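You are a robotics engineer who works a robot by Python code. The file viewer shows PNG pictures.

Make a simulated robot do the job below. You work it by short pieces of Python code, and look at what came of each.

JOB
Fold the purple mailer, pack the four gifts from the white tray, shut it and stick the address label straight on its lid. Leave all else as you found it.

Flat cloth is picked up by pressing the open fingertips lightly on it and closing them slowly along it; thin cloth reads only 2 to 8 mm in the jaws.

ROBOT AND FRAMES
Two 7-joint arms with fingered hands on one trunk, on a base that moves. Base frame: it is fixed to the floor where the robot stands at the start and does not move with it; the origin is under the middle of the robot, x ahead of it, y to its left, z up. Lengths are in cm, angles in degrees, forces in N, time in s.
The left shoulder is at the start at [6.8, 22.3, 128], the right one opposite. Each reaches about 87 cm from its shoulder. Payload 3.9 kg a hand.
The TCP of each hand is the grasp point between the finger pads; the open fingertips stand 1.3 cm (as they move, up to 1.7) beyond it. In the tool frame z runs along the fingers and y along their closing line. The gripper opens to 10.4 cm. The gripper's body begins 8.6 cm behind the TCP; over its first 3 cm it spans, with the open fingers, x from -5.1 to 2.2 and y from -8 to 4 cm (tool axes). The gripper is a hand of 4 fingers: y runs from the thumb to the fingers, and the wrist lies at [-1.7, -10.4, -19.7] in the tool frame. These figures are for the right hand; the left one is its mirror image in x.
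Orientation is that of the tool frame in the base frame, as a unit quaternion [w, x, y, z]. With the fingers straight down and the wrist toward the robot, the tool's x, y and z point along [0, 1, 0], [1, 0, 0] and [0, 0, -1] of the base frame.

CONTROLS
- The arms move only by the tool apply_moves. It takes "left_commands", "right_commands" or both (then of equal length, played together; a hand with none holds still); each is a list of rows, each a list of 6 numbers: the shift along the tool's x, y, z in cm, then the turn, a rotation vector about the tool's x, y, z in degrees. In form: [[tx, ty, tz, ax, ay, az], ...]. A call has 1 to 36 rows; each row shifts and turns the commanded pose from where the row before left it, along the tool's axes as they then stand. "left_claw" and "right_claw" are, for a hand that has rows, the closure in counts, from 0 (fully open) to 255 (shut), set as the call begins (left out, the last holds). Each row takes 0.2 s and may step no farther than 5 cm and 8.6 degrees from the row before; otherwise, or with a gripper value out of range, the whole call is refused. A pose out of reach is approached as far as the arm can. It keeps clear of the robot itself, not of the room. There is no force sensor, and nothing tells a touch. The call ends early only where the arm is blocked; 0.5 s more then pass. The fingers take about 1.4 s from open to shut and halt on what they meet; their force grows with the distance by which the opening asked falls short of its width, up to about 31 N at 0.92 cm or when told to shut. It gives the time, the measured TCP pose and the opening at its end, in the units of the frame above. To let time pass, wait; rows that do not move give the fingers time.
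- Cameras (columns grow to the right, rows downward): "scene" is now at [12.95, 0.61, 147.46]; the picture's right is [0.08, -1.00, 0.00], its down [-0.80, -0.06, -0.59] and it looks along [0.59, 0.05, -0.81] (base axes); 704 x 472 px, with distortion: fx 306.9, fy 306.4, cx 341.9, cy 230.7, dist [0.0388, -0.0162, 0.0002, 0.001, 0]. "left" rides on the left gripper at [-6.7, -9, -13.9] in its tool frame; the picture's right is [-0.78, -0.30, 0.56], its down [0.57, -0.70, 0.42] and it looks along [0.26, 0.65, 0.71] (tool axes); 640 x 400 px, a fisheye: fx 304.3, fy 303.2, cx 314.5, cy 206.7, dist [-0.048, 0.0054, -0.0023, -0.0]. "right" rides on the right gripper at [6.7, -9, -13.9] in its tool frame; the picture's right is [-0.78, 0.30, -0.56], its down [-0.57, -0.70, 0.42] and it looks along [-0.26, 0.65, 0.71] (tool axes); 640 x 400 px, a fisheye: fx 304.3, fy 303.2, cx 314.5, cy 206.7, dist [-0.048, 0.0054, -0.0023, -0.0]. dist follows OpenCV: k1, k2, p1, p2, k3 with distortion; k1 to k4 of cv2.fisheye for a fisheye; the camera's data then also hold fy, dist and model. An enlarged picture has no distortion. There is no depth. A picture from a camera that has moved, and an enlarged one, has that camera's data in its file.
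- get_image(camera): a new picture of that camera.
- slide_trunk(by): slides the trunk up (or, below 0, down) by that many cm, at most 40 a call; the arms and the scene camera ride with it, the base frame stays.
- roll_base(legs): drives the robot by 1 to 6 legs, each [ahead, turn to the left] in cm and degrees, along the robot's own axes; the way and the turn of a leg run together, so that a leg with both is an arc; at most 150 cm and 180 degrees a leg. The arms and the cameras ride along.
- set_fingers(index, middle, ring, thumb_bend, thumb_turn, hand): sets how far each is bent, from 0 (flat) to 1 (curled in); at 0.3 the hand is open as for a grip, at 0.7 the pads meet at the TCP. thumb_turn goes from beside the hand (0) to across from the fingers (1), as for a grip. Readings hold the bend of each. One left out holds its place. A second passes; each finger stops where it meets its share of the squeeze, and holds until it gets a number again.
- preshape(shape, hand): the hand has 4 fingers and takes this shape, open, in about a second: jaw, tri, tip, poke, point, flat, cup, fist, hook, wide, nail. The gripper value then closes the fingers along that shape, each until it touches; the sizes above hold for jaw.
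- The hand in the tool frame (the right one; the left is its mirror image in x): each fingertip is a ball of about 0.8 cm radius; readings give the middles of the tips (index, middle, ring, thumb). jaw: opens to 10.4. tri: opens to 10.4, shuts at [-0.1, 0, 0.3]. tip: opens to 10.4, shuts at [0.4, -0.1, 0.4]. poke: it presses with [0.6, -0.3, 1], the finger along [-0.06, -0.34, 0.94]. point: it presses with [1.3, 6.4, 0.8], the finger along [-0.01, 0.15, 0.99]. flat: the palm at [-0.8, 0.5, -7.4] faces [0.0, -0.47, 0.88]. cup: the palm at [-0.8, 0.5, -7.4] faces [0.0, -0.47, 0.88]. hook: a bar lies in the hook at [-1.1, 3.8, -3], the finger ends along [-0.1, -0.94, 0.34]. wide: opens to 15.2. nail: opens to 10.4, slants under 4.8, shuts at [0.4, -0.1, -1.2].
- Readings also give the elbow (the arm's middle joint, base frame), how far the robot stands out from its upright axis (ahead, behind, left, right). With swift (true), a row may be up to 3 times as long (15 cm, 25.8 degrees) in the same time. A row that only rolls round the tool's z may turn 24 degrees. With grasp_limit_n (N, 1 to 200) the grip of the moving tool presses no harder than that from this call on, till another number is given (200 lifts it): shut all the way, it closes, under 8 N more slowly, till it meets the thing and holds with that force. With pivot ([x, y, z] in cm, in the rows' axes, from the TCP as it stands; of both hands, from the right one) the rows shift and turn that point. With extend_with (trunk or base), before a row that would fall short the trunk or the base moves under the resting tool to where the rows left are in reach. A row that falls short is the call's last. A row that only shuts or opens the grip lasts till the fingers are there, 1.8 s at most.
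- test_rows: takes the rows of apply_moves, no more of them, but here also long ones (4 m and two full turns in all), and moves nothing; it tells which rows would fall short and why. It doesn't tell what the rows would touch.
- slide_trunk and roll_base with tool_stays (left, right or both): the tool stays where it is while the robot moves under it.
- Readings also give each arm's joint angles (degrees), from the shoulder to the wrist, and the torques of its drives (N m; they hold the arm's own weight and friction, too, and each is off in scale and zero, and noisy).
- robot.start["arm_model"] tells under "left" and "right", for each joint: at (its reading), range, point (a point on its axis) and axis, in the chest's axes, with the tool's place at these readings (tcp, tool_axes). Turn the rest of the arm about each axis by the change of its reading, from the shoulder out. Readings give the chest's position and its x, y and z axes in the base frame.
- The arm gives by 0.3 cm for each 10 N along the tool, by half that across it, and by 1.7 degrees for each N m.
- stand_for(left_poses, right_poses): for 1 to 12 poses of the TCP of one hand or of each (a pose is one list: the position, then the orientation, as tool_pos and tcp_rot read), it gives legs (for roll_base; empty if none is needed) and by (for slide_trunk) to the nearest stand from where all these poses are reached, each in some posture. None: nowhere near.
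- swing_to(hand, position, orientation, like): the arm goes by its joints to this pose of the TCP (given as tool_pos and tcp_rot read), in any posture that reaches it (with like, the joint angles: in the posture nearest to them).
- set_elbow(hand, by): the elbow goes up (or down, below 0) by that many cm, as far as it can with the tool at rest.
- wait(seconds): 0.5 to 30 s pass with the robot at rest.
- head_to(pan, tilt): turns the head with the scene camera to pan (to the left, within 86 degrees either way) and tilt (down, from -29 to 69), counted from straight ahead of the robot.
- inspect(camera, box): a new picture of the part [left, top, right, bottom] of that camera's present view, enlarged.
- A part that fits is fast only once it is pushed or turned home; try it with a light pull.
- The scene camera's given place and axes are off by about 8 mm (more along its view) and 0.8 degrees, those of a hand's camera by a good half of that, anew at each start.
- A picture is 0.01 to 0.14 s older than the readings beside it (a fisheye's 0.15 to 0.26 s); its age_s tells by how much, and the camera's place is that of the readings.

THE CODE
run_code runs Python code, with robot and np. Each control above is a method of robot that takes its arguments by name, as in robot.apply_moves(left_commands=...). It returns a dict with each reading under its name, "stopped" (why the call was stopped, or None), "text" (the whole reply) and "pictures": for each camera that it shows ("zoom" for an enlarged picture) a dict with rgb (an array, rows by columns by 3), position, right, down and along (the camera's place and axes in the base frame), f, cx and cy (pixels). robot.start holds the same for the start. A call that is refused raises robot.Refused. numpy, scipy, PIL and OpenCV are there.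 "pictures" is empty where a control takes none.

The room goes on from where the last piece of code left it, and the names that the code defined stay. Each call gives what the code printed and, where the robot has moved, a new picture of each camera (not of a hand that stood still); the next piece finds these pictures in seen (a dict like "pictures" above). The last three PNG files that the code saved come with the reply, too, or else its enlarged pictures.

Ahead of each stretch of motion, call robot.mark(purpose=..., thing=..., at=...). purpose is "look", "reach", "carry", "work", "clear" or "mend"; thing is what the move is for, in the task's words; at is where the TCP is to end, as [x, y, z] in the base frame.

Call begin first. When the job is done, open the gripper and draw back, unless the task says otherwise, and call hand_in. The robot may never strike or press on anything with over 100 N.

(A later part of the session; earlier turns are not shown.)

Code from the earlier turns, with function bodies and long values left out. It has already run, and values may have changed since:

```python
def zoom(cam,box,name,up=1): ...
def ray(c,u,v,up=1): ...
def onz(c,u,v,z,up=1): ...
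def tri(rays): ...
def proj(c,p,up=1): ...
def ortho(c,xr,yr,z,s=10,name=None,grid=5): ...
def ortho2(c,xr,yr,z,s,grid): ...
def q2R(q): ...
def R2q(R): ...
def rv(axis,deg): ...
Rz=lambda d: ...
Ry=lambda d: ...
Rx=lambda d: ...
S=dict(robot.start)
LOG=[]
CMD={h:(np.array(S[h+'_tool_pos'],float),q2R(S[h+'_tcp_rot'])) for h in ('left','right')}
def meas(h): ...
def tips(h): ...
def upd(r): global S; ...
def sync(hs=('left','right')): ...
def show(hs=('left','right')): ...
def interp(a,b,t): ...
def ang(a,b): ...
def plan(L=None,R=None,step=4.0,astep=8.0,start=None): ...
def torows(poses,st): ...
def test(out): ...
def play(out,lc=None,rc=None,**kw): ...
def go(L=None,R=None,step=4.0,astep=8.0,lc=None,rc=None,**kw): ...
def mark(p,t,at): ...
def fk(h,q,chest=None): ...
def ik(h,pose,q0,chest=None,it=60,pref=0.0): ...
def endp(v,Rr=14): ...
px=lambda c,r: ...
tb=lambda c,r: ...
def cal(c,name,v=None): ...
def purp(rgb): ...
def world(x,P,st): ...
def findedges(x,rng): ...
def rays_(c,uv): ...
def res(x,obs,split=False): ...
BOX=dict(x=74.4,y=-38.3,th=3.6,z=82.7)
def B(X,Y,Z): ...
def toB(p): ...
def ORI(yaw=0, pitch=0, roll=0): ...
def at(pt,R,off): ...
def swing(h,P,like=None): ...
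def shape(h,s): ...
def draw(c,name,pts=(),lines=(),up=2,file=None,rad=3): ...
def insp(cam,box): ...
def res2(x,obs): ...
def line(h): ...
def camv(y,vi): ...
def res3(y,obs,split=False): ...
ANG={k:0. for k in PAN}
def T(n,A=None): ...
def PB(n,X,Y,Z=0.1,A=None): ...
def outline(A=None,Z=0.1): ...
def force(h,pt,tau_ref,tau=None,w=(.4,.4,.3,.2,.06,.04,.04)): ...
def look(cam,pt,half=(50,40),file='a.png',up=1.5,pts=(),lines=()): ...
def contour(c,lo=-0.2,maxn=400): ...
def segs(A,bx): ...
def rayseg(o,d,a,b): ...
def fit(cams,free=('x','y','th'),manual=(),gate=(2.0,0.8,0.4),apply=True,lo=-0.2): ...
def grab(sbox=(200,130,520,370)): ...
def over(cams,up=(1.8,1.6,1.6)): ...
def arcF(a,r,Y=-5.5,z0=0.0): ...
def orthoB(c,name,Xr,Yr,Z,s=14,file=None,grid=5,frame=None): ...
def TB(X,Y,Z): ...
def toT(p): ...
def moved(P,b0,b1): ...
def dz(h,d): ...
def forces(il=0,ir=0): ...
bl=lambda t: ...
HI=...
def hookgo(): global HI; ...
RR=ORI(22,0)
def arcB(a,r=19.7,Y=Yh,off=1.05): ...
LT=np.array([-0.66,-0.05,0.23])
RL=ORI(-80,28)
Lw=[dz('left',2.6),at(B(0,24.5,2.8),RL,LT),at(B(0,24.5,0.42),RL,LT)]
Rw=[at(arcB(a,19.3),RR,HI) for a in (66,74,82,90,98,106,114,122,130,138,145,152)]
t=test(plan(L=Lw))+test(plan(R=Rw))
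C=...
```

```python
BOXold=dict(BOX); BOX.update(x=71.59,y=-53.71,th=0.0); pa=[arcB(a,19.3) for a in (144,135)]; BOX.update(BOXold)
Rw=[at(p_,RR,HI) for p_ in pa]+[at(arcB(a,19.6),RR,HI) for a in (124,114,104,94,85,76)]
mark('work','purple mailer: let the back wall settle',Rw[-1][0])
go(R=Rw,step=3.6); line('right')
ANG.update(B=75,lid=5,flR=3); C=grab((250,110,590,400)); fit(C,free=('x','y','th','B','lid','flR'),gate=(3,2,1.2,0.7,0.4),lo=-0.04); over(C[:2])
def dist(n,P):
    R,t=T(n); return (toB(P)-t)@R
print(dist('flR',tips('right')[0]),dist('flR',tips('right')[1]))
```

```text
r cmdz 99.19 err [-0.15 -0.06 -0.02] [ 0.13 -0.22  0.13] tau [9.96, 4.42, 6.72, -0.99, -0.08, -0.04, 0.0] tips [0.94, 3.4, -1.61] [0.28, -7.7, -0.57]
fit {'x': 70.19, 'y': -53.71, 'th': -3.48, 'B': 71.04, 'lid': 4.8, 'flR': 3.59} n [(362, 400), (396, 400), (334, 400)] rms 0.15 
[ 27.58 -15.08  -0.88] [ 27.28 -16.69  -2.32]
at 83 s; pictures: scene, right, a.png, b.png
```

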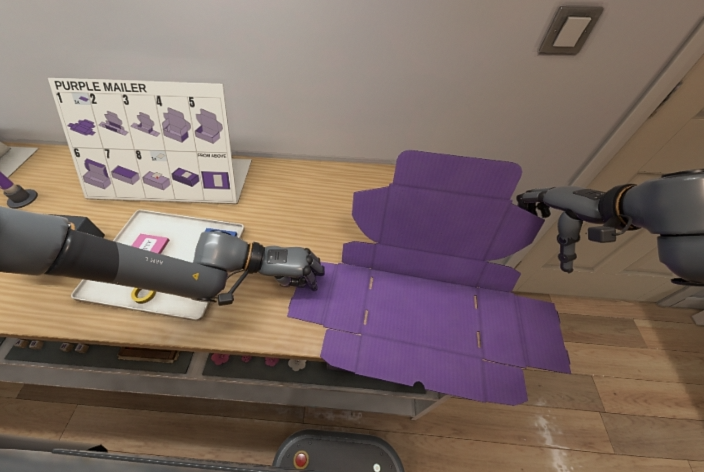

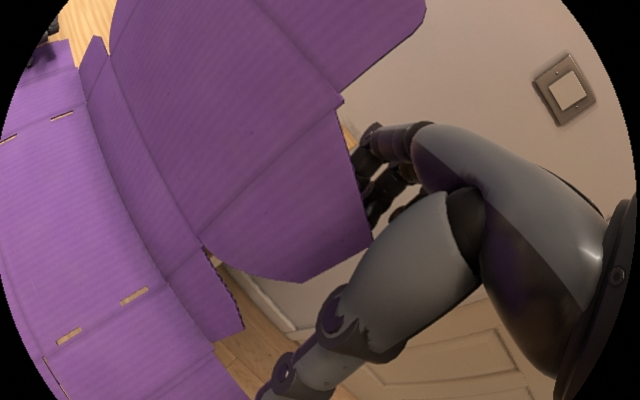

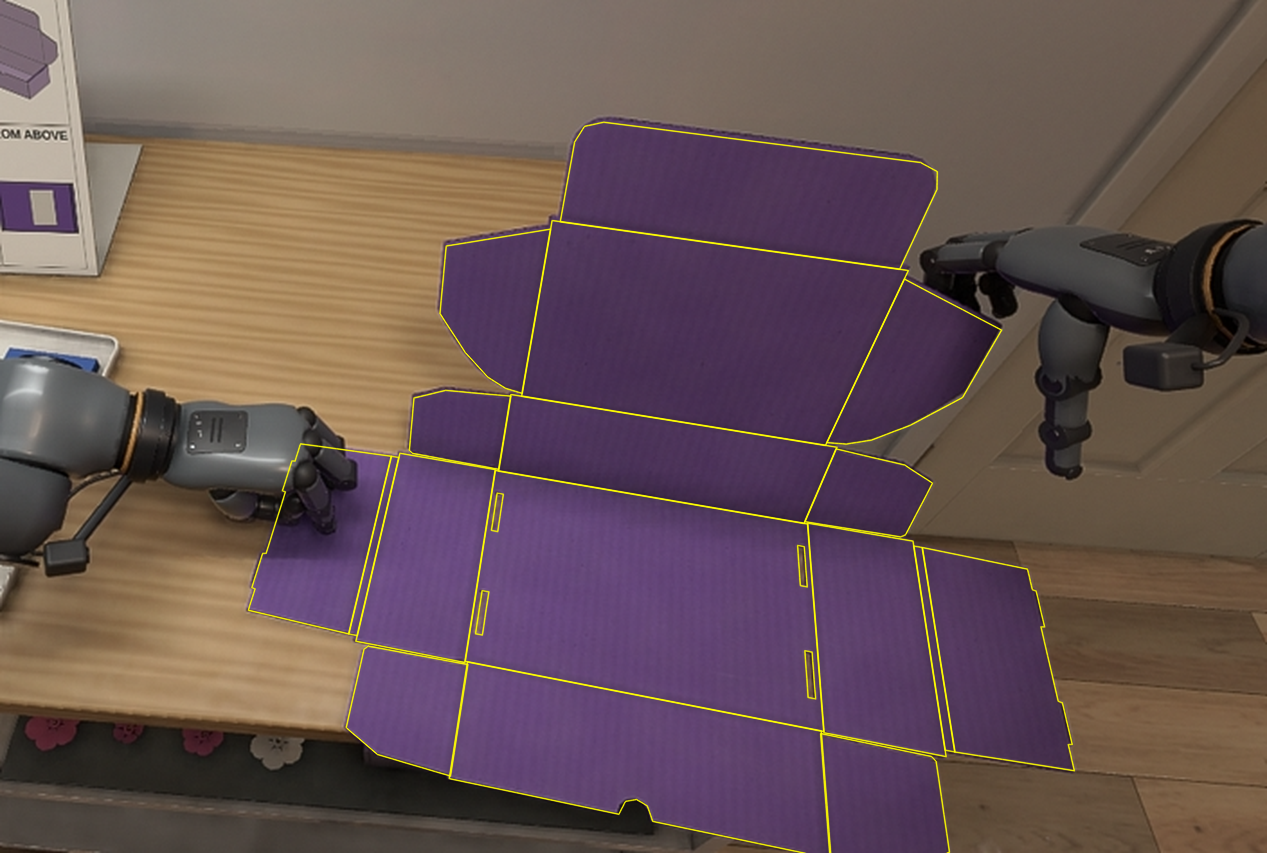

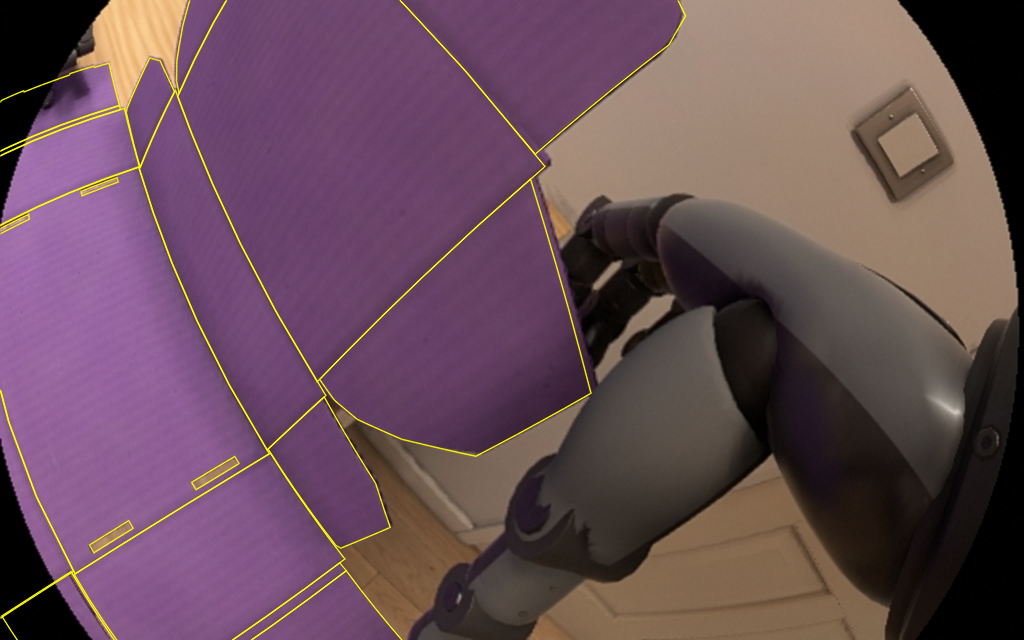

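```python
def feats(h,l):
    q=l[h+'_joint angles']; p,R,pts,axs=fk(h,q,(np.zeros(3),np.eye(3))); g=np.array([0,0,-9.81])
    out=[]
    for j in (4,5,6):
        a=axs[j]; f=[-(a@np.cross((p-pts[j])/100,g))]+[-(a@np.cross(R[:,k]/100,g)) for k in range(3)]+[-(a@np.cross((pts[6]-pts[j])/100,g))]
        out.append(f+[1.0*(j==k) for k in(4,5,6)])
    return np.array(out),(p,R,pts,axs)
free=[l for l in [robot.start]+LOG if (l['clock']<27 or 30<l['clock']<34 or 41<l['clock']<50 or 52<l['clock']<65)]
A=np.concatenate([feats('right',l)[0] for l in free]); b=np.concatenate([l['right_joint torques'][4:] for l in free])
w=np.linalg.solve(A.T@A+1e-6*np.eye(8),A.T@b); print(w,np.std((A@w-b).reshape(-1,3),0))
last=None
for l in LOG:
    if l['clock']>64:
        f,(p,R,pts,axs)=feats('right',l); r_=np.array(l['right_joint torques'][4:])-f@w
        tip=p+R@HI; J=np.cross(axs[4:],(tip-pts[4:])/100)@Rz(-3)
        print(l['clock'],l['right_joint angles'],'res',r_,'J6',J[1],'J5',J[0])
```

```text
[ 0.08  0.42  1.74 -0.95  1.54  0.03 -0.17 -0.05] [0.04 0.04 0.02]
64.4 [41.0, 25.4, -19.9, 48.8, 30.5, -57.5, 12.4] res [-0.09  0.02  0.01] J6 [0.19 0.05 0.11] J5 [-0.04  0.18 -0.05]
67.7 [21.8, 38.4, -11.9, 84.4, 46.1, -62.2, -7.5] res [ 0.2  -0.08 -0.03] J6 [0.18 0.04 0.13] J5 [-0.05  0.2  -0.02]
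69.9 [-12.5, 44.5, 8.1, 132.6, 48.7, -76.0, 3.1] res [ 0.22 -0.28  0.02] J6 [0.16 0.08 0.14] J5 [-0.08  0.2  -0.04]
72.1 [-3.1, 46.7, 3.6, 124.2, 49.7, -75.7, 3.6] res [-0.01 -0.    0.01] J6 [0.16 0.08 0.14] J5 [-0.08  0.2  -0.04]
73.2 [11.9, 44.7, -6.2, 104.8, 48.2, -70.4, -0.1] res [0.01 0.06 0.06] J6 [0.17 0.07 0.14] J5 [-0.07  0.2  -0.03]
75.7 [11.7, 44.7, -6.1, 104.9, 48.2, -70.2, -0.1] res [0.06 0.03 0.03] J6 [0.17 0.07 0.14] J5 [-0.07  0.2  -0.03]
80.2 [68.7, 119.3, -133.8, 130.6, -61.2, -9.7, 132.7] res [-0.26  0.29 -0.03] J6 [-0.19  0.1  -0.08] J5 [ 0.06 -0.05  0.01]
82.8 [-49.7, 130.3, 10.0, 114.7, 27.6, -1.4, 83.2] res [-0.04 -0.    0.02] J6 [-0.08  0.21  0.04] J5 [ 0.04 -0.05  0.01]
at 83 s; pictures: none, as the robot has not moved
```

```python
print(S['right_elbow'])
Rw=[at(arcB(a,r),RR,HI) for a,r in ((67,19.7),(58,19.7),(49,19.7),(40,19.7))]
t=test(plan(R=Rw)); print(t)
mark('clear','purple mailer: let the back wall settle',Rw[-1][0])
go(R=Rw,step=3.2); show(['right'])
ANG.update(B=50,lid=4,flR=3); C=grab((250,110,590,400)); fit(C,free=('x','y','th','B','lid','flR'),gate=(3,2,1.2,0.7,0.4),lo=-0.04); over(C[:2])
print(dist('flR',tips('right')[0]),dist('flR',tips('right')[1]))
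```

```text
[46.14, -84.77, 141.96]
right hand would fall short: row 2, 3, 4 (row 2: joint 1 at its end (1 is at the shoulder); short by 1.0 cm and 0.0 degrees; another posture of the arm reaches the last pose; with extend_with the robot looks for a place from which the rows are in reach)
right fingertips at the last pose, as now bent (base frame): [[92.9, -70.1, 94.0], [94.0, -71.9, 93.4], [94.3, -74.2, 93.9], [82.9, -75.0, 93.0]]
right tcp [ 84.76 -72.04  97.29] err [-5.4   0.23  5.  ] [-0.1   0.06  0.23] w 9.6 fingers bend [0.6, 0.52, 0.57, 0.03, 0.95] 
   q [-67.3, 136.9, 25.1, 102.5, 30.8, 2.1, 83.4] elbow [49.93, -83.11, 139.84] 
   tau [10.65, 0.0, 6.86, -1.58, -0.1, -0.09, -0.06] 
   tips [[0.94, 3.4, -1.61], [-1.12, 3.76, -0.99], [-3.3, 3.23, -1.57], [0.28, -7.7, -0.57]]
fit {'x': 70.24, 'y': -53.59, 'th': -3.38, 'B': 59.64, 'lid': 4.34, 'flR': 3.24} n [(351, 400), (399, 400), (331, 400)] rms 0.15 
[ 27.56 -15.15  -1.45] [ 27.54 -16.77  -2.91]
at 84 s; pictures: scene, right, a.png, b.png
```

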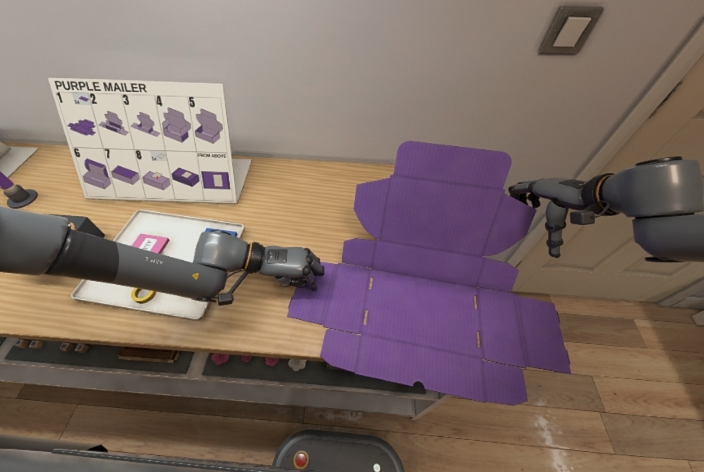

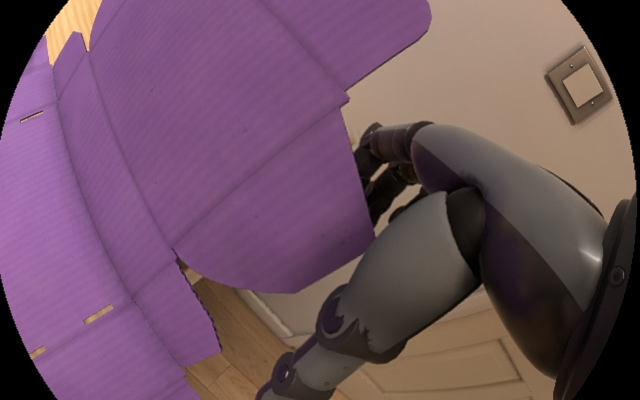

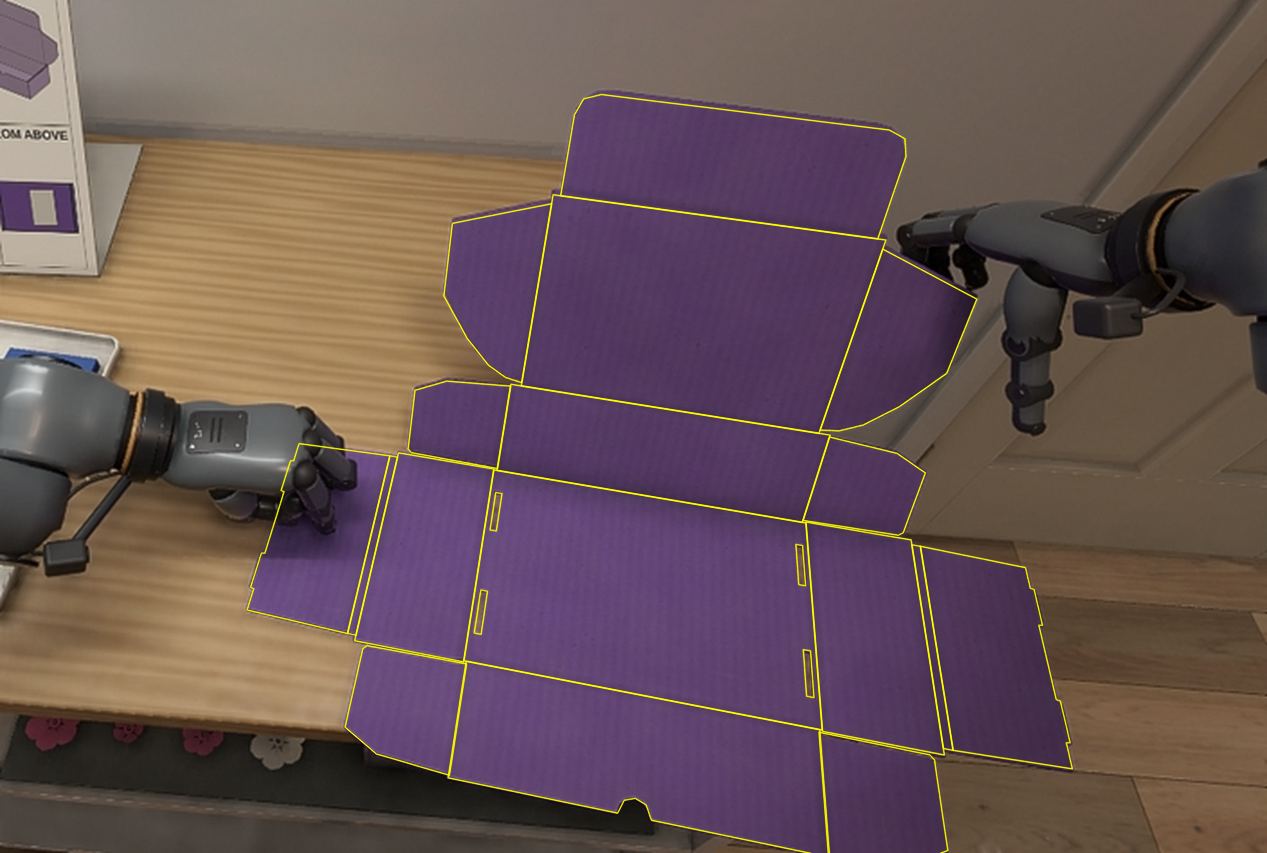

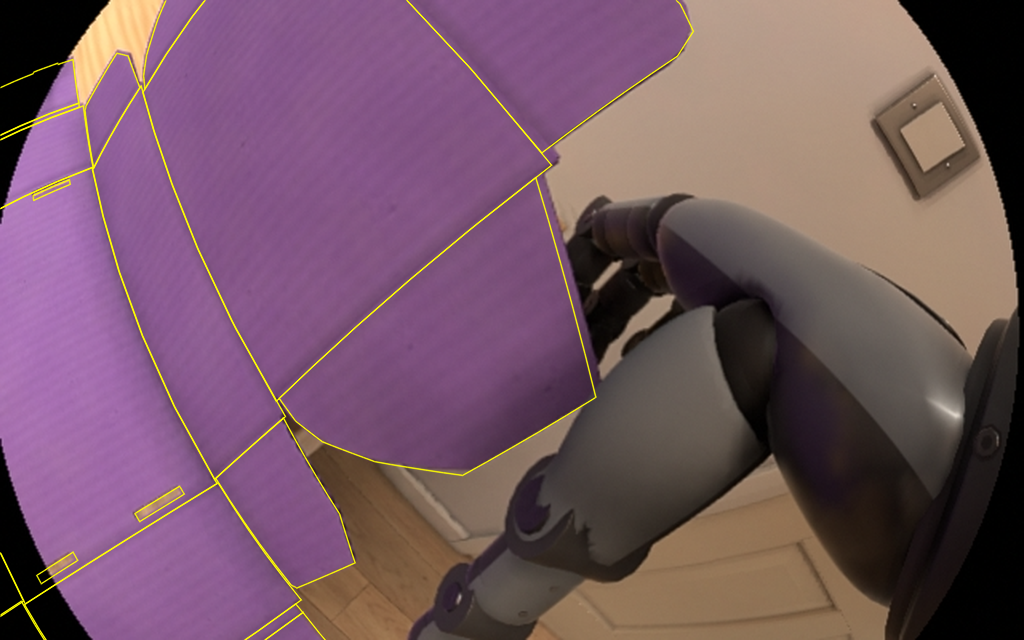

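```python
sync(['right'])
print(toB(tips('right')[0]))
def pol(a,r,Y,up=0.0): 
    a=np.radians(a); return B(7.92+r*np.cos(a),Y,0.4+r*np.sin(a)+up)
def backpath():
    W=[at(arcB(a,19.4),ORI(22+max(0,(a-80))*0.3,0),HI) for a in (68,76,84,92,100,108,116,124,132,140,148)]
    W+=[at(pol(a,r,Y,1.3),ORI(45,p_),HI) for a,r,Y,p_ in ((156,19,-13.5,-4),(162,16.5,-11,-9),(166,12,-8,-12),(170,8.5,-6,-12),(176,6,-6,-10))]
    return W
chest=(np.array(S['chest position']),np.array(S['chest axes']).T)
for dzz in (0,8,13):
    q=[11.7,44.7,-6.1,104.9,48.2,-70.2,-0.1]; rs_=[]
    for P in backpath():
        q,e,mg,pts=ik('right',P,q,(chest[0]+[0,0,dzz],chest[1]),it=25); rs_.append((round(e,1),round(mg),round(q[3])))
    print(dzz,rs_,q)
    print('  left',ik('left',CMD['left'],S['left_joint angles'],(chest[0]+[0,0,dzz],chest[1]))[:3])
```

```text
[ 18.24 -15.23  16.89]
0 [(np.float64(0.0), 26, 118), (np.float64(0.0), 21, 123), (np.float64(0.0), 16, 128), (np.float64(0.0), 11, 133), (np.float64(0.0), 7, 137), (np.float64(0.0), 4, 140), (np.float64(0.0), 1, 143), (np.float64(0.4), 0, 144), (np.float64(1.2), 0, 144), (np.float64(1.0), 0, 144), (np.float64(0.0), 0, 144), (np.float64(0.2), 0, 144), (np.float64(0.0), 4, 140), (np.float64(0.0), 12, 132), (np.float64(0.0), 18, 126), (np.float64(0.0), 23, 121)] [-14.49  24.86 -10.61 120.66  31.64 -75.25 -21.82]
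  left (array([  60.3 ,   59.  , -115.85,   94.57,   33.33,   34.24,   19.83]), np.float64(3.822648014214039e-14), np.float64(31.14775913875249))
8 [(np.float64(0.0), 34, 110), (np.float64(0.0), 28, 116), (np.float64(0.0), 23, 121), (np.float64(0.0), 18, 126), (np.float64(0.0), 15, 129), (np.float64(0.0), 12, 132), (np.float64(0.0), 10, 134), (np.float64(0.0), 9, 135), (np.float64(0.0), 9, 135), (np.float64(0.0), 9, 135), (np.float64(0.0), 11, 133), (np.float64(0.0), 12, 132), (np.float64(0.0), 16, 128), (np.float64(0.0), 24, 120), (np.float64(0.0), 31, 113), (np.float64(0.0), 36, 108)] [-12.87  30.77 -19.17 108.16  33.05 -59.34 -19.82]
  left (array([  52.6 ,   46.88, -116.43,   76.64,   35.72,   40.65,   16.95]), np.float64(3.7019333967714835e-14), np.float64(30.573782328138364))
13 [(np.float64(0.0), 40, 104), (np.float64(0.0), 34, 110), (np.float64(0.0), 29, 115), (np.float64(0.0), 24, 120), (np.float64(0.0), 21, 123), (np.float64(0.0), 18, 126), (np.float64(0.0), 16, 128), (np.float64(0.0), 16, 128), (np.float64(0.0), 16, 128), (np.float64(0.0), 17, 127), (np.float64(0.0), 20, 124), (np.float64(0.0), 20, 124), (np.float64(0.0), 25, 119), (np.float64(0.0), 33, 111), (np.float64(0.0), 40, 104), (np.float64(0.0), 45, 99)] [-10.09  31.67 -24.27  98.7   33.85 -50.67 -19.9 ]
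  left (array([  47.73,   37.35, -118.24,   61.07,   37.27,   46.78,   17.32]), np.float64(3.8855517158168155e-14), np.float64(28.75620635032689))
at 84 s; pictures: none, as the robot has not moved
```

```python
mark('mend','purple mailer: room for the arms to fold',CMD['right'][0])
r=upd(robot.set_elbow(hand='right',by=-30)); show(['right'])
r=upd(robot.slide_trunk(by=12,tool_stays='both')); show(); print(r['text'][-700:])
```

```text
right tcp [ 84.75 -72.06  97.28] err [-0.01 -0.02 -0.01] [ 0.03 -0.16  0.  ] w 9.6 fingers bend [0.6, 0.52, 0.57, 0.03, 0.95] 
   q [-67.4, 136.7, 25.2, 102.6, 30.8, 1.9, 83.3] elbow [49.93, -83.11, 139.84] 
   tau [10.94, 0.1, 6.97, -1.84, -0.06, 0.04, -0.02] 
   tips [[0.94, 3.4, -1.61], [-1.12, 3.76, -0.99], [-3.3, 3.23, -1.57], [0.28, -7.7, -0.57]]
left tcp [ 72.21 -29.49  83.2 ] err [-0.02 -0.46  0.55] [-0.72  0.04 -0.08] w 0.02 poke bend [0.73, 0.93, 0.95, 1.0, 1.0] 
   q [60.6, 59.3, -115.5, 95.5, 33.5, 34.2, 20.1] elbow [53.67, 4.0, 122.3] 
   tau [8.02, 7.5, 0.61, -1.47, -0.23, -1.8, -0.37] 
   tips [[-0.61, -0.4, 0.14], [1.09, -0.39, -4.48], [3.06, -0.67, -5.45], [-0.72, -0.38, -4.0]]
right tcp [ 84.74 -72.06  97.29] err [-0.02 -0.02  0.  ] [ 0.03 -0.16  0.  ] w 9.6 fingers bend [0.6, 0.52, 0.57, 0.03, 0.95] 
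   q [-67.4, 136.7, 25.2, 102.6, 30.8, 1.9, 83.3] elbow [49.93, -83.11, 139.84] 
   tau [11.25, 0.46, 6.47, -1.93, -0.06, -0.01, 0.0] 
   tips [[0.94, 3.4, -1.61], [-1.12, 3.76, -0.99], [-3.3, 3.23, -1.57], [0.28, -7.7, -0.57]]
gripper_width: 9.6
right_shape: fingers
right_bend: [0.6, 0.52, 0.57, 0.03, 0.95]
right_fingertips: [[0.94, 3.4, -1.61], [-1.12, 3.76, -0.99], [-3.3, 3.23, -1.57], [0.28, -7.7, -0.57]]
right_joint angles: [-67.4, 136.7, 25.2, 102.6, 30.8, 1.9, 83.3]
right_joint torques: [11.25, 0.46, 6.47, -1.93, -0.06, -0.01, 0.0]
right_elbow: [49.93, -83.11, 139.84]
right hand out of reach, approached as far as the arm can: row 1
trunk travel left (down, up): [-73.3, 20.7]
robot x, y, heading: [27.53, -39.71, 3.0]
stands out: [63.9, 23.9, 50.2, 51.7]
chest position: [27.26, -40.08, 128.08]
chest axes: [[0.9986, 0.0522, 0.0012], [-0.0522, 0.9986, 0.0009], [-0.0011, -0.0009, 1.0]]
head pan, tilt: [4.4, 53.7]
at 85 s; pictures: scene
```

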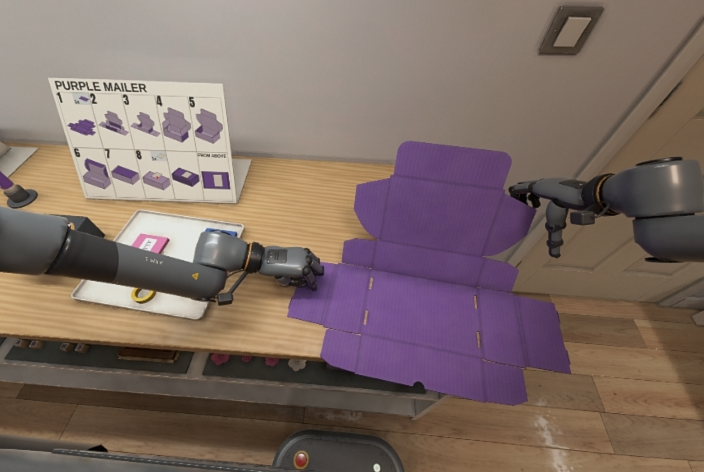

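```python
p0,R0=CMD['right']
for d in ([0,-16,0],[-3,-18,3],[0,-20,6],[-5,-22,2]):
    P=(p0+d,R0); print(d,test(plan(R=[P]))[:160])
    qa,e,mg,_=ik('right',P,S['right_joint angles'],it=20)
    Pb=(P[0]+[0,0,0],ORI(22,0)); qb,e2,_,_=ik('right',Pb,[11.7,44.7,-6.1,104.9,48.2,-70.2,-0.1])
    print(qa,qb,'\n',np.array([toB(fk('right',qa+(qb-qa)*s)[0]) for s in np.linspace(0,1,7)]).T)
```

```text
[0, -16, 0] every row is in reach
right fingertips at the last pose, as now bent (base frame): [[87.6, -85.8, 98.9], [88.7, -87.6, 98.3], [89.0, -89.9, 98.8], [77.6, -90.7,
[-66.   141.33   7.02  83.09  48.59  27.99  68.73] [  4.2   54.03   9.45  93.33  64.94 -68.32 -18.12] 
 [[ 18.13  20.45  18.81  15.95  14.32  14.79  16.53]
 [-32.69 -42.83 -50.76 -54.45 -52.61 -45.2  -33.53]
 [ 17.43  24.58  27.83  26.38  21.86  17.26  15.29]]
[-3, -18, 3] every row is in reach
right fingertips at the last pose, as now bent (base frame): [[84.6, -87.8, 101.9], [85.7, -89.6, 101.3], [86.0, -91.9, 101.8], [74.6, -92
[-56.81 131.13   1.22  86.16  29.33  28.36  79.11] [ -1.3   56.22  16.82  97.86  68.69 -72.   -18.86] 
 [[ 13.65  17.95  18.43  16.79  14.96  13.98  13.65]
 [-35.71 -42.4  -48.4  -51.55 -50.36 -44.67 -35.71]
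 [ 18.29  23.69  26.72  26.25  23.22  19.87  18.29]]
[0, -20, 6] every row is in reach
right fingertips at the last pose, as now bent (base frame): [[87.6, -89.8, 104.8], [88.7, -91.6, 104.3], [89.0, -93.8, 104.8], [77.6, -94
[-61.76 136.6    2.81  75.47  31.19  36.49  83.75] [  8.01  59.04  14.44  89.11  70.4  -74.97 -21.31] 
 [[ 16.77  21.01  20.4   17.67  15.78  15.81  16.77]
 [-37.53 -46.28 -54.21 -58.43 -56.82 -49.21 -37.53]
 [ 21.29  29.06  33.31  32.3   27.63  22.93  21.29]]
[-5, -22, 2] every row is in reach
right fingertips at the last pose, as now bent (base frame): [[82.6, -91.8, 100.9], [83.7, -93.6, 100.3], [84.0, -95.8, 100.8], [72.6, -96
[-61.05 129.64   0.55  81.73  32.69  33.17  74.02] [ -4.4   57.76  20.19  93.5   73.09 -71.09 -25.36] 
 [[ 11.89  16.25  16.59  14.71  12.76  11.89  11.89]
 [-39.82 -46.74 -52.84 -55.97 -54.67 -48.84 -39.82]
 [ 17.29  22.65  25.76  25.32  22.26  18.86  17.29]]
at 85 s; pictures: scene
```

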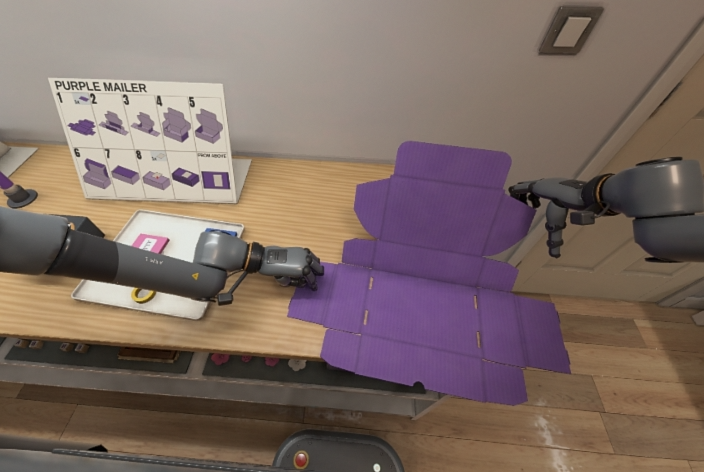

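```python
def safe(L=None,R=None,**kw):
    pk={k:kw.pop(k) for k in('step','astep') if k in kw}
    out=plan(L,R,**pk); t=test(out)
    if 'short' in t: print('NOT RUN:',t[:500]); raise SystemExit
    r=play(out,**kw)
    if 'short' in r['text'] or 'out of reach' in r['text']: print([l for l in r['text'].split('\n') if 'reach' in l or 'short' in l])
    return r
P=(p0+[0.5,-10,0],R0)
mark('mend','purple mailer: right arm back to a working posture',P[0])
safe(R=[P])
Pb=at(arcB(56,19.5,Y=-25),ORI(22,0),HI); qb,e2,_,_=ik('right',Pb,[11.7,44.7,-6.1,104.9,48.2,-70.2,-0.1])
swing('right',Pb,qb); show(['right'])
r=upd(robot.slide_trunk(by=12,tool_stays='both')); show(); print(S['chest position'])
```

```text
right tcp [ 85.62 -81.83  95.94] err [ 0.1  -0.05 -0.07] [0.   0.   0.18] w 9.61 fingers bend [0.6, 0.52, 0.57, 0.03, 0.95] 
   q [4.4, 50.6, 3.9, 99.8, 57.7, -66.9, -9.8] elbow [41.75, -83.9, 110.39] 
   tau [9.56, 11.84, 8.06, 6.61, -0.78, 0.63, 0.01] 
   tips [[0.94, 3.4, -1.61], [-1.12, 3.76, -0.99], [-3.3, 3.23, -1.57], [0.29, -7.69, -0.73]]
left tcp [ 72.22 -29.5   83.22] err [-0.01 -0.47  0.57] [-0.84  0.17 -0.  ] w 0.02 poke bend [0.73, 0.93, 0.95, 1.0, 1.0] 
   q [49.2, 40.0, -117.3, 66.0, 37.0, 45.3, 17.2] elbow [54.06, -2.42, 125.0] 
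   tau [8.0, 8.49, -0.21, -2.2, -0.09, -2.01, -0.43] 
   tips [[-0.61, -0.53, 0.03], [1.09, -0.39, -4.48], [3.06, -0.67, -5.45], [-0.7, -0.35, -3.97]]
right tcp [ 85.59 -81.85  95.91] err [ 0.07 -0.07 -0.1 ] [0.   0.   0.18] w 9.61 fingers bend [0.6, 0.52, 0.57, 0.03, 0.95] 
   q [4.5, 42.9, -2.9, 86.5, 53.9, -54.1, -18.2] elbow [41.86, -81.06, 118.93] 
   tau [9.46, 11.11, 7.33, 7.64, -0.75, 0.47, 0.04] 
   tips [[0.94, 3.4, -1.61], [-1.12, 3.76, -0.99], [-3.3, 3.23, -1.57], [0.29, -7.69, -0.73]]
[27.19, -39.98, 140.05]
at 92 s; pictures: scene, right
```

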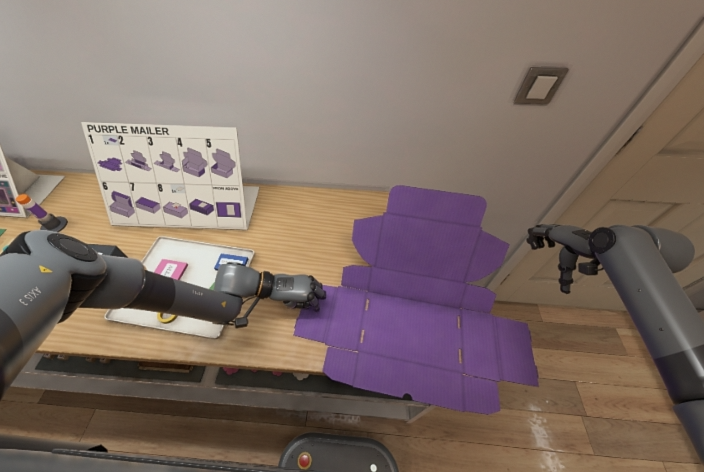

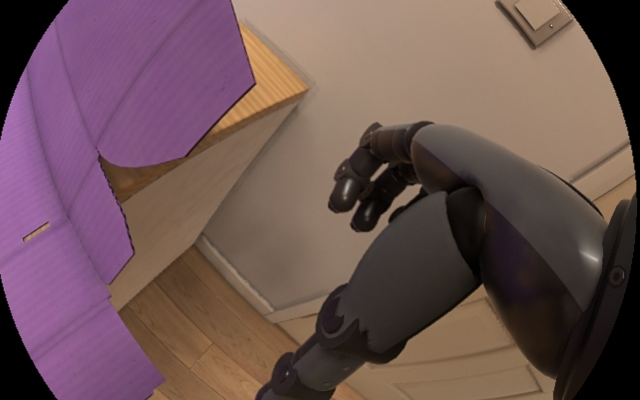

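```python
SB=(270,150,570,430)
C=grab(SB); fit(C,free=('x','y','th','B','lid','flR'),gate=(3,2,1.2,0.7,0.4),lo=-0.04); over(C[:1]); print(toT(B(0,0,0)))
```

```text
fit {'x': 70.21, 'y': -53.57, 'th': -3.45, 'B': 59.2, 'lid': 4.51, 'flR': 2.32} n [(332, 400), (400, 400), (358, 400)] rms 0.13 
[ -5.79 -14.82   0.  ]
at 92 s; pictures: a.png
```

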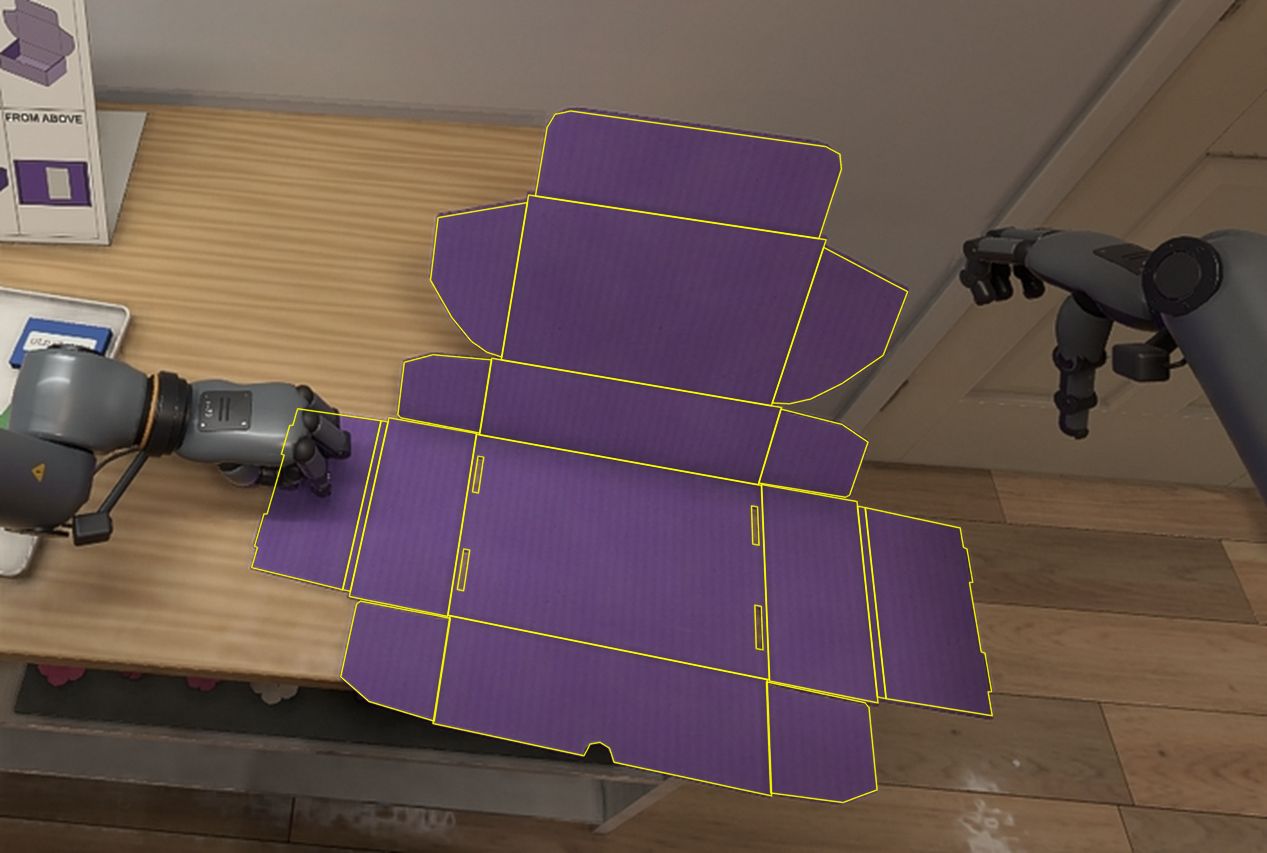

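```python
W=backpath()
pre=[at(arcB(58,19.4,Y=-19),ORI(22,0),HI),at(arcB(60,19.4),ORI(22,0),HI)]
mark('work','purple mailer: crease the back wall flat',W[-3][0])
safe(L=[dz('left',-0.25)],R=pre+W[:-2],step=3.6); line('right'); line('left'); print(S['right_joint angles'])
ANG.update(B=155,lid=15,flR=15); C=grab(SB); fit(C,free=('x','y','th','B','lid'),gate=(3,2,1.2,0.7,0.4),lo=-0.04); over(C)
```

```text
r cmdz 85.68 err [-0.03 -0.1   0.55] [ 0.27 -1.41 -0.38] tau [1.9, 2.06, 0.64, 4.88, 0.22, 0.37, -0.09] tips [0.94, 3.25, -1.63] [0.29, -7.69, -0.73]
l cmdz 82.40 err [ 0.17 -0.26  1.14] [-0.8  -0.27  0.11] tau [5.65, 5.04, -1.93, -1.2, -0.61, -2.32, -0.35] tips [-0.6, -0.72, -0.01] [-0.65, -0.42, -3.97]
[-22.8, 34.3, -19.2, 114.2, 31.2, -55.0, -19.1]
fit {'x': 71.05, 'y': -53.1, 'th': -1.31, 'B': 139.45, 'lid': 54.01} n [(259, 400), (393, 400), (288, 400)] rms 0.13
at 97 s; pictures: scene, right, a.png, b.png, c.png
```

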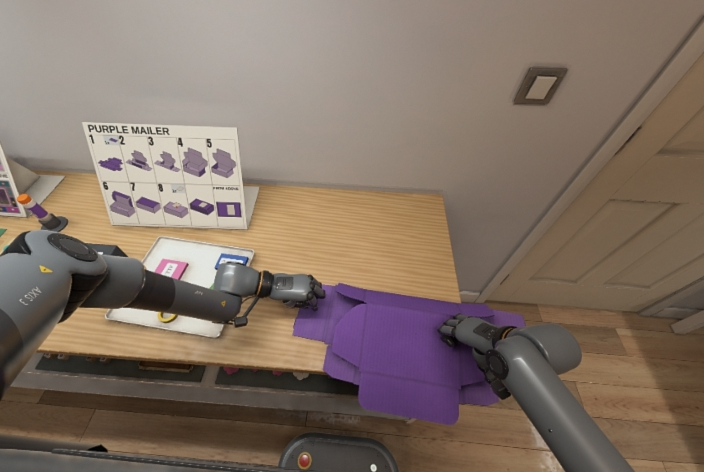

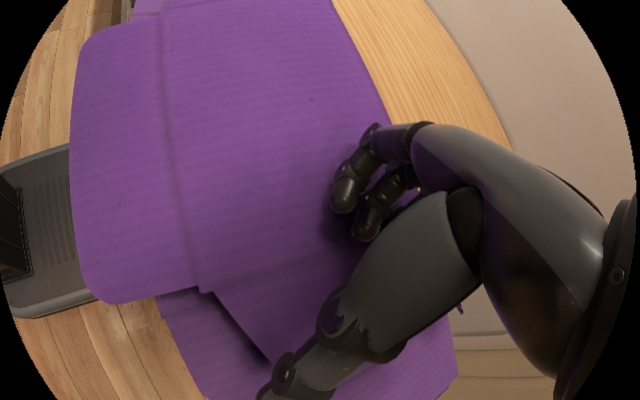

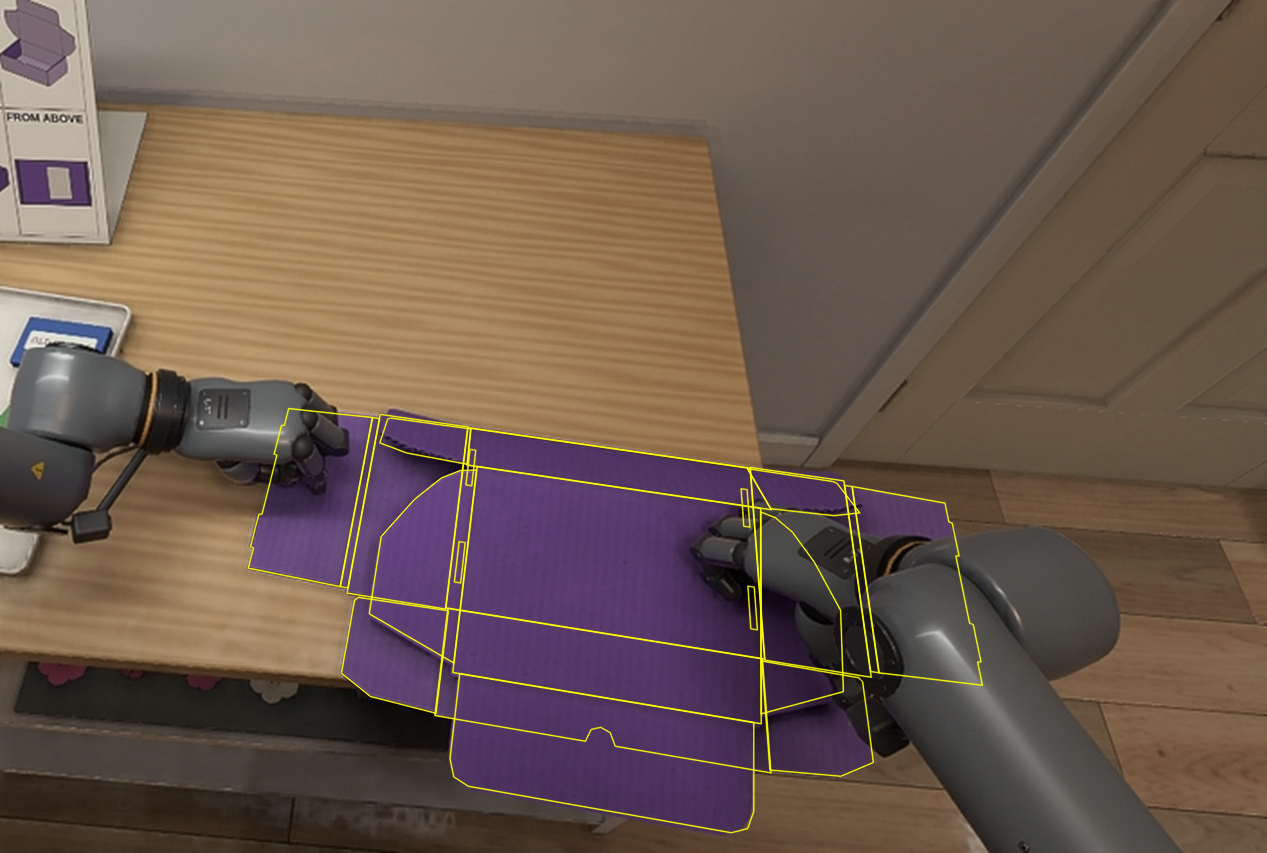

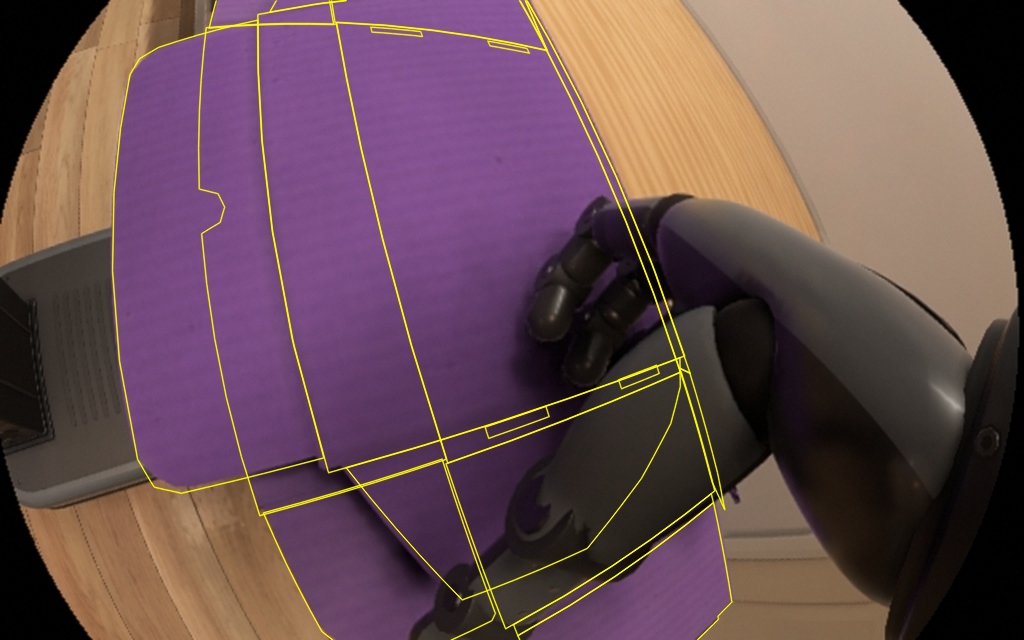

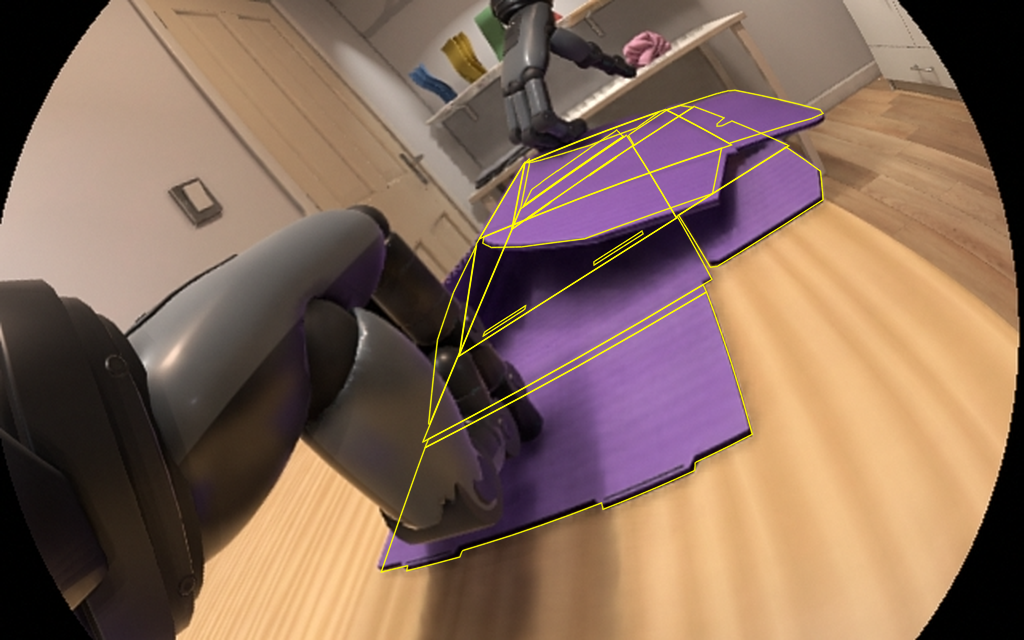

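```python
upd(robot.wait(seconds=5))
W=backpath()
Rw=[W[-4],W[-5]]+[at(arcB(a,19.0),ORI(22+max(0,(a-80))*0.3,0),HI) for a in (146,135,124,113,102,91,81,72)]+[at(arcB(66,19.0,Y=-23),ORI(25,0),HI)]
mark('clear','purple mailer: let the back wall up',Rw[-1][0])
safe(L=[None,None,dz('left',0.3)],R=Rw,step=4); line('right'); line('left'); print(S['right_joint angles'])
ANG.update(B=65,lid=22,flR=5); C=grab(SB); fit(C,free=('x','y','th','B','lid','flR'),gate=(4,3,2,1.2,0.7,0.4),lo=-0.04); over(C[:2])
```

```text
r cmdz 97.36 err [ 0.09 -0.08 -0.  ] [ 0.19 -0.13 -0.12] tau [9.57, 9.86, 6.99, 7.48, -0.74, 0.57, 0.03] tips [0.94, 3.25, -1.63] [0.29, -7.69, -0.73]
l cmdz 82.70 err [ 0.17 -0.21  0.66] [-0.6  -0.03  0.06] tau [7.03, 5.95, -0.54, -1.76, -0.24, -1.8, -0.37] tips [-0.56, -0.82, 0.06] [-0.71, -0.39, -3.99]
[2.4, 44.2, -3.9, 92.9, 55.4, -56.0, -18.3]
fit {'x': 71.07, 'y': -53.29, 'th': -0.96, 'B': 87.19, 'lid': 0.71, 'flR': 428.51} n [(301, 400), (400, 400), (310, 400)] rms 0.14
at 105 s; pictures: scene, right, a.png, b.png
```

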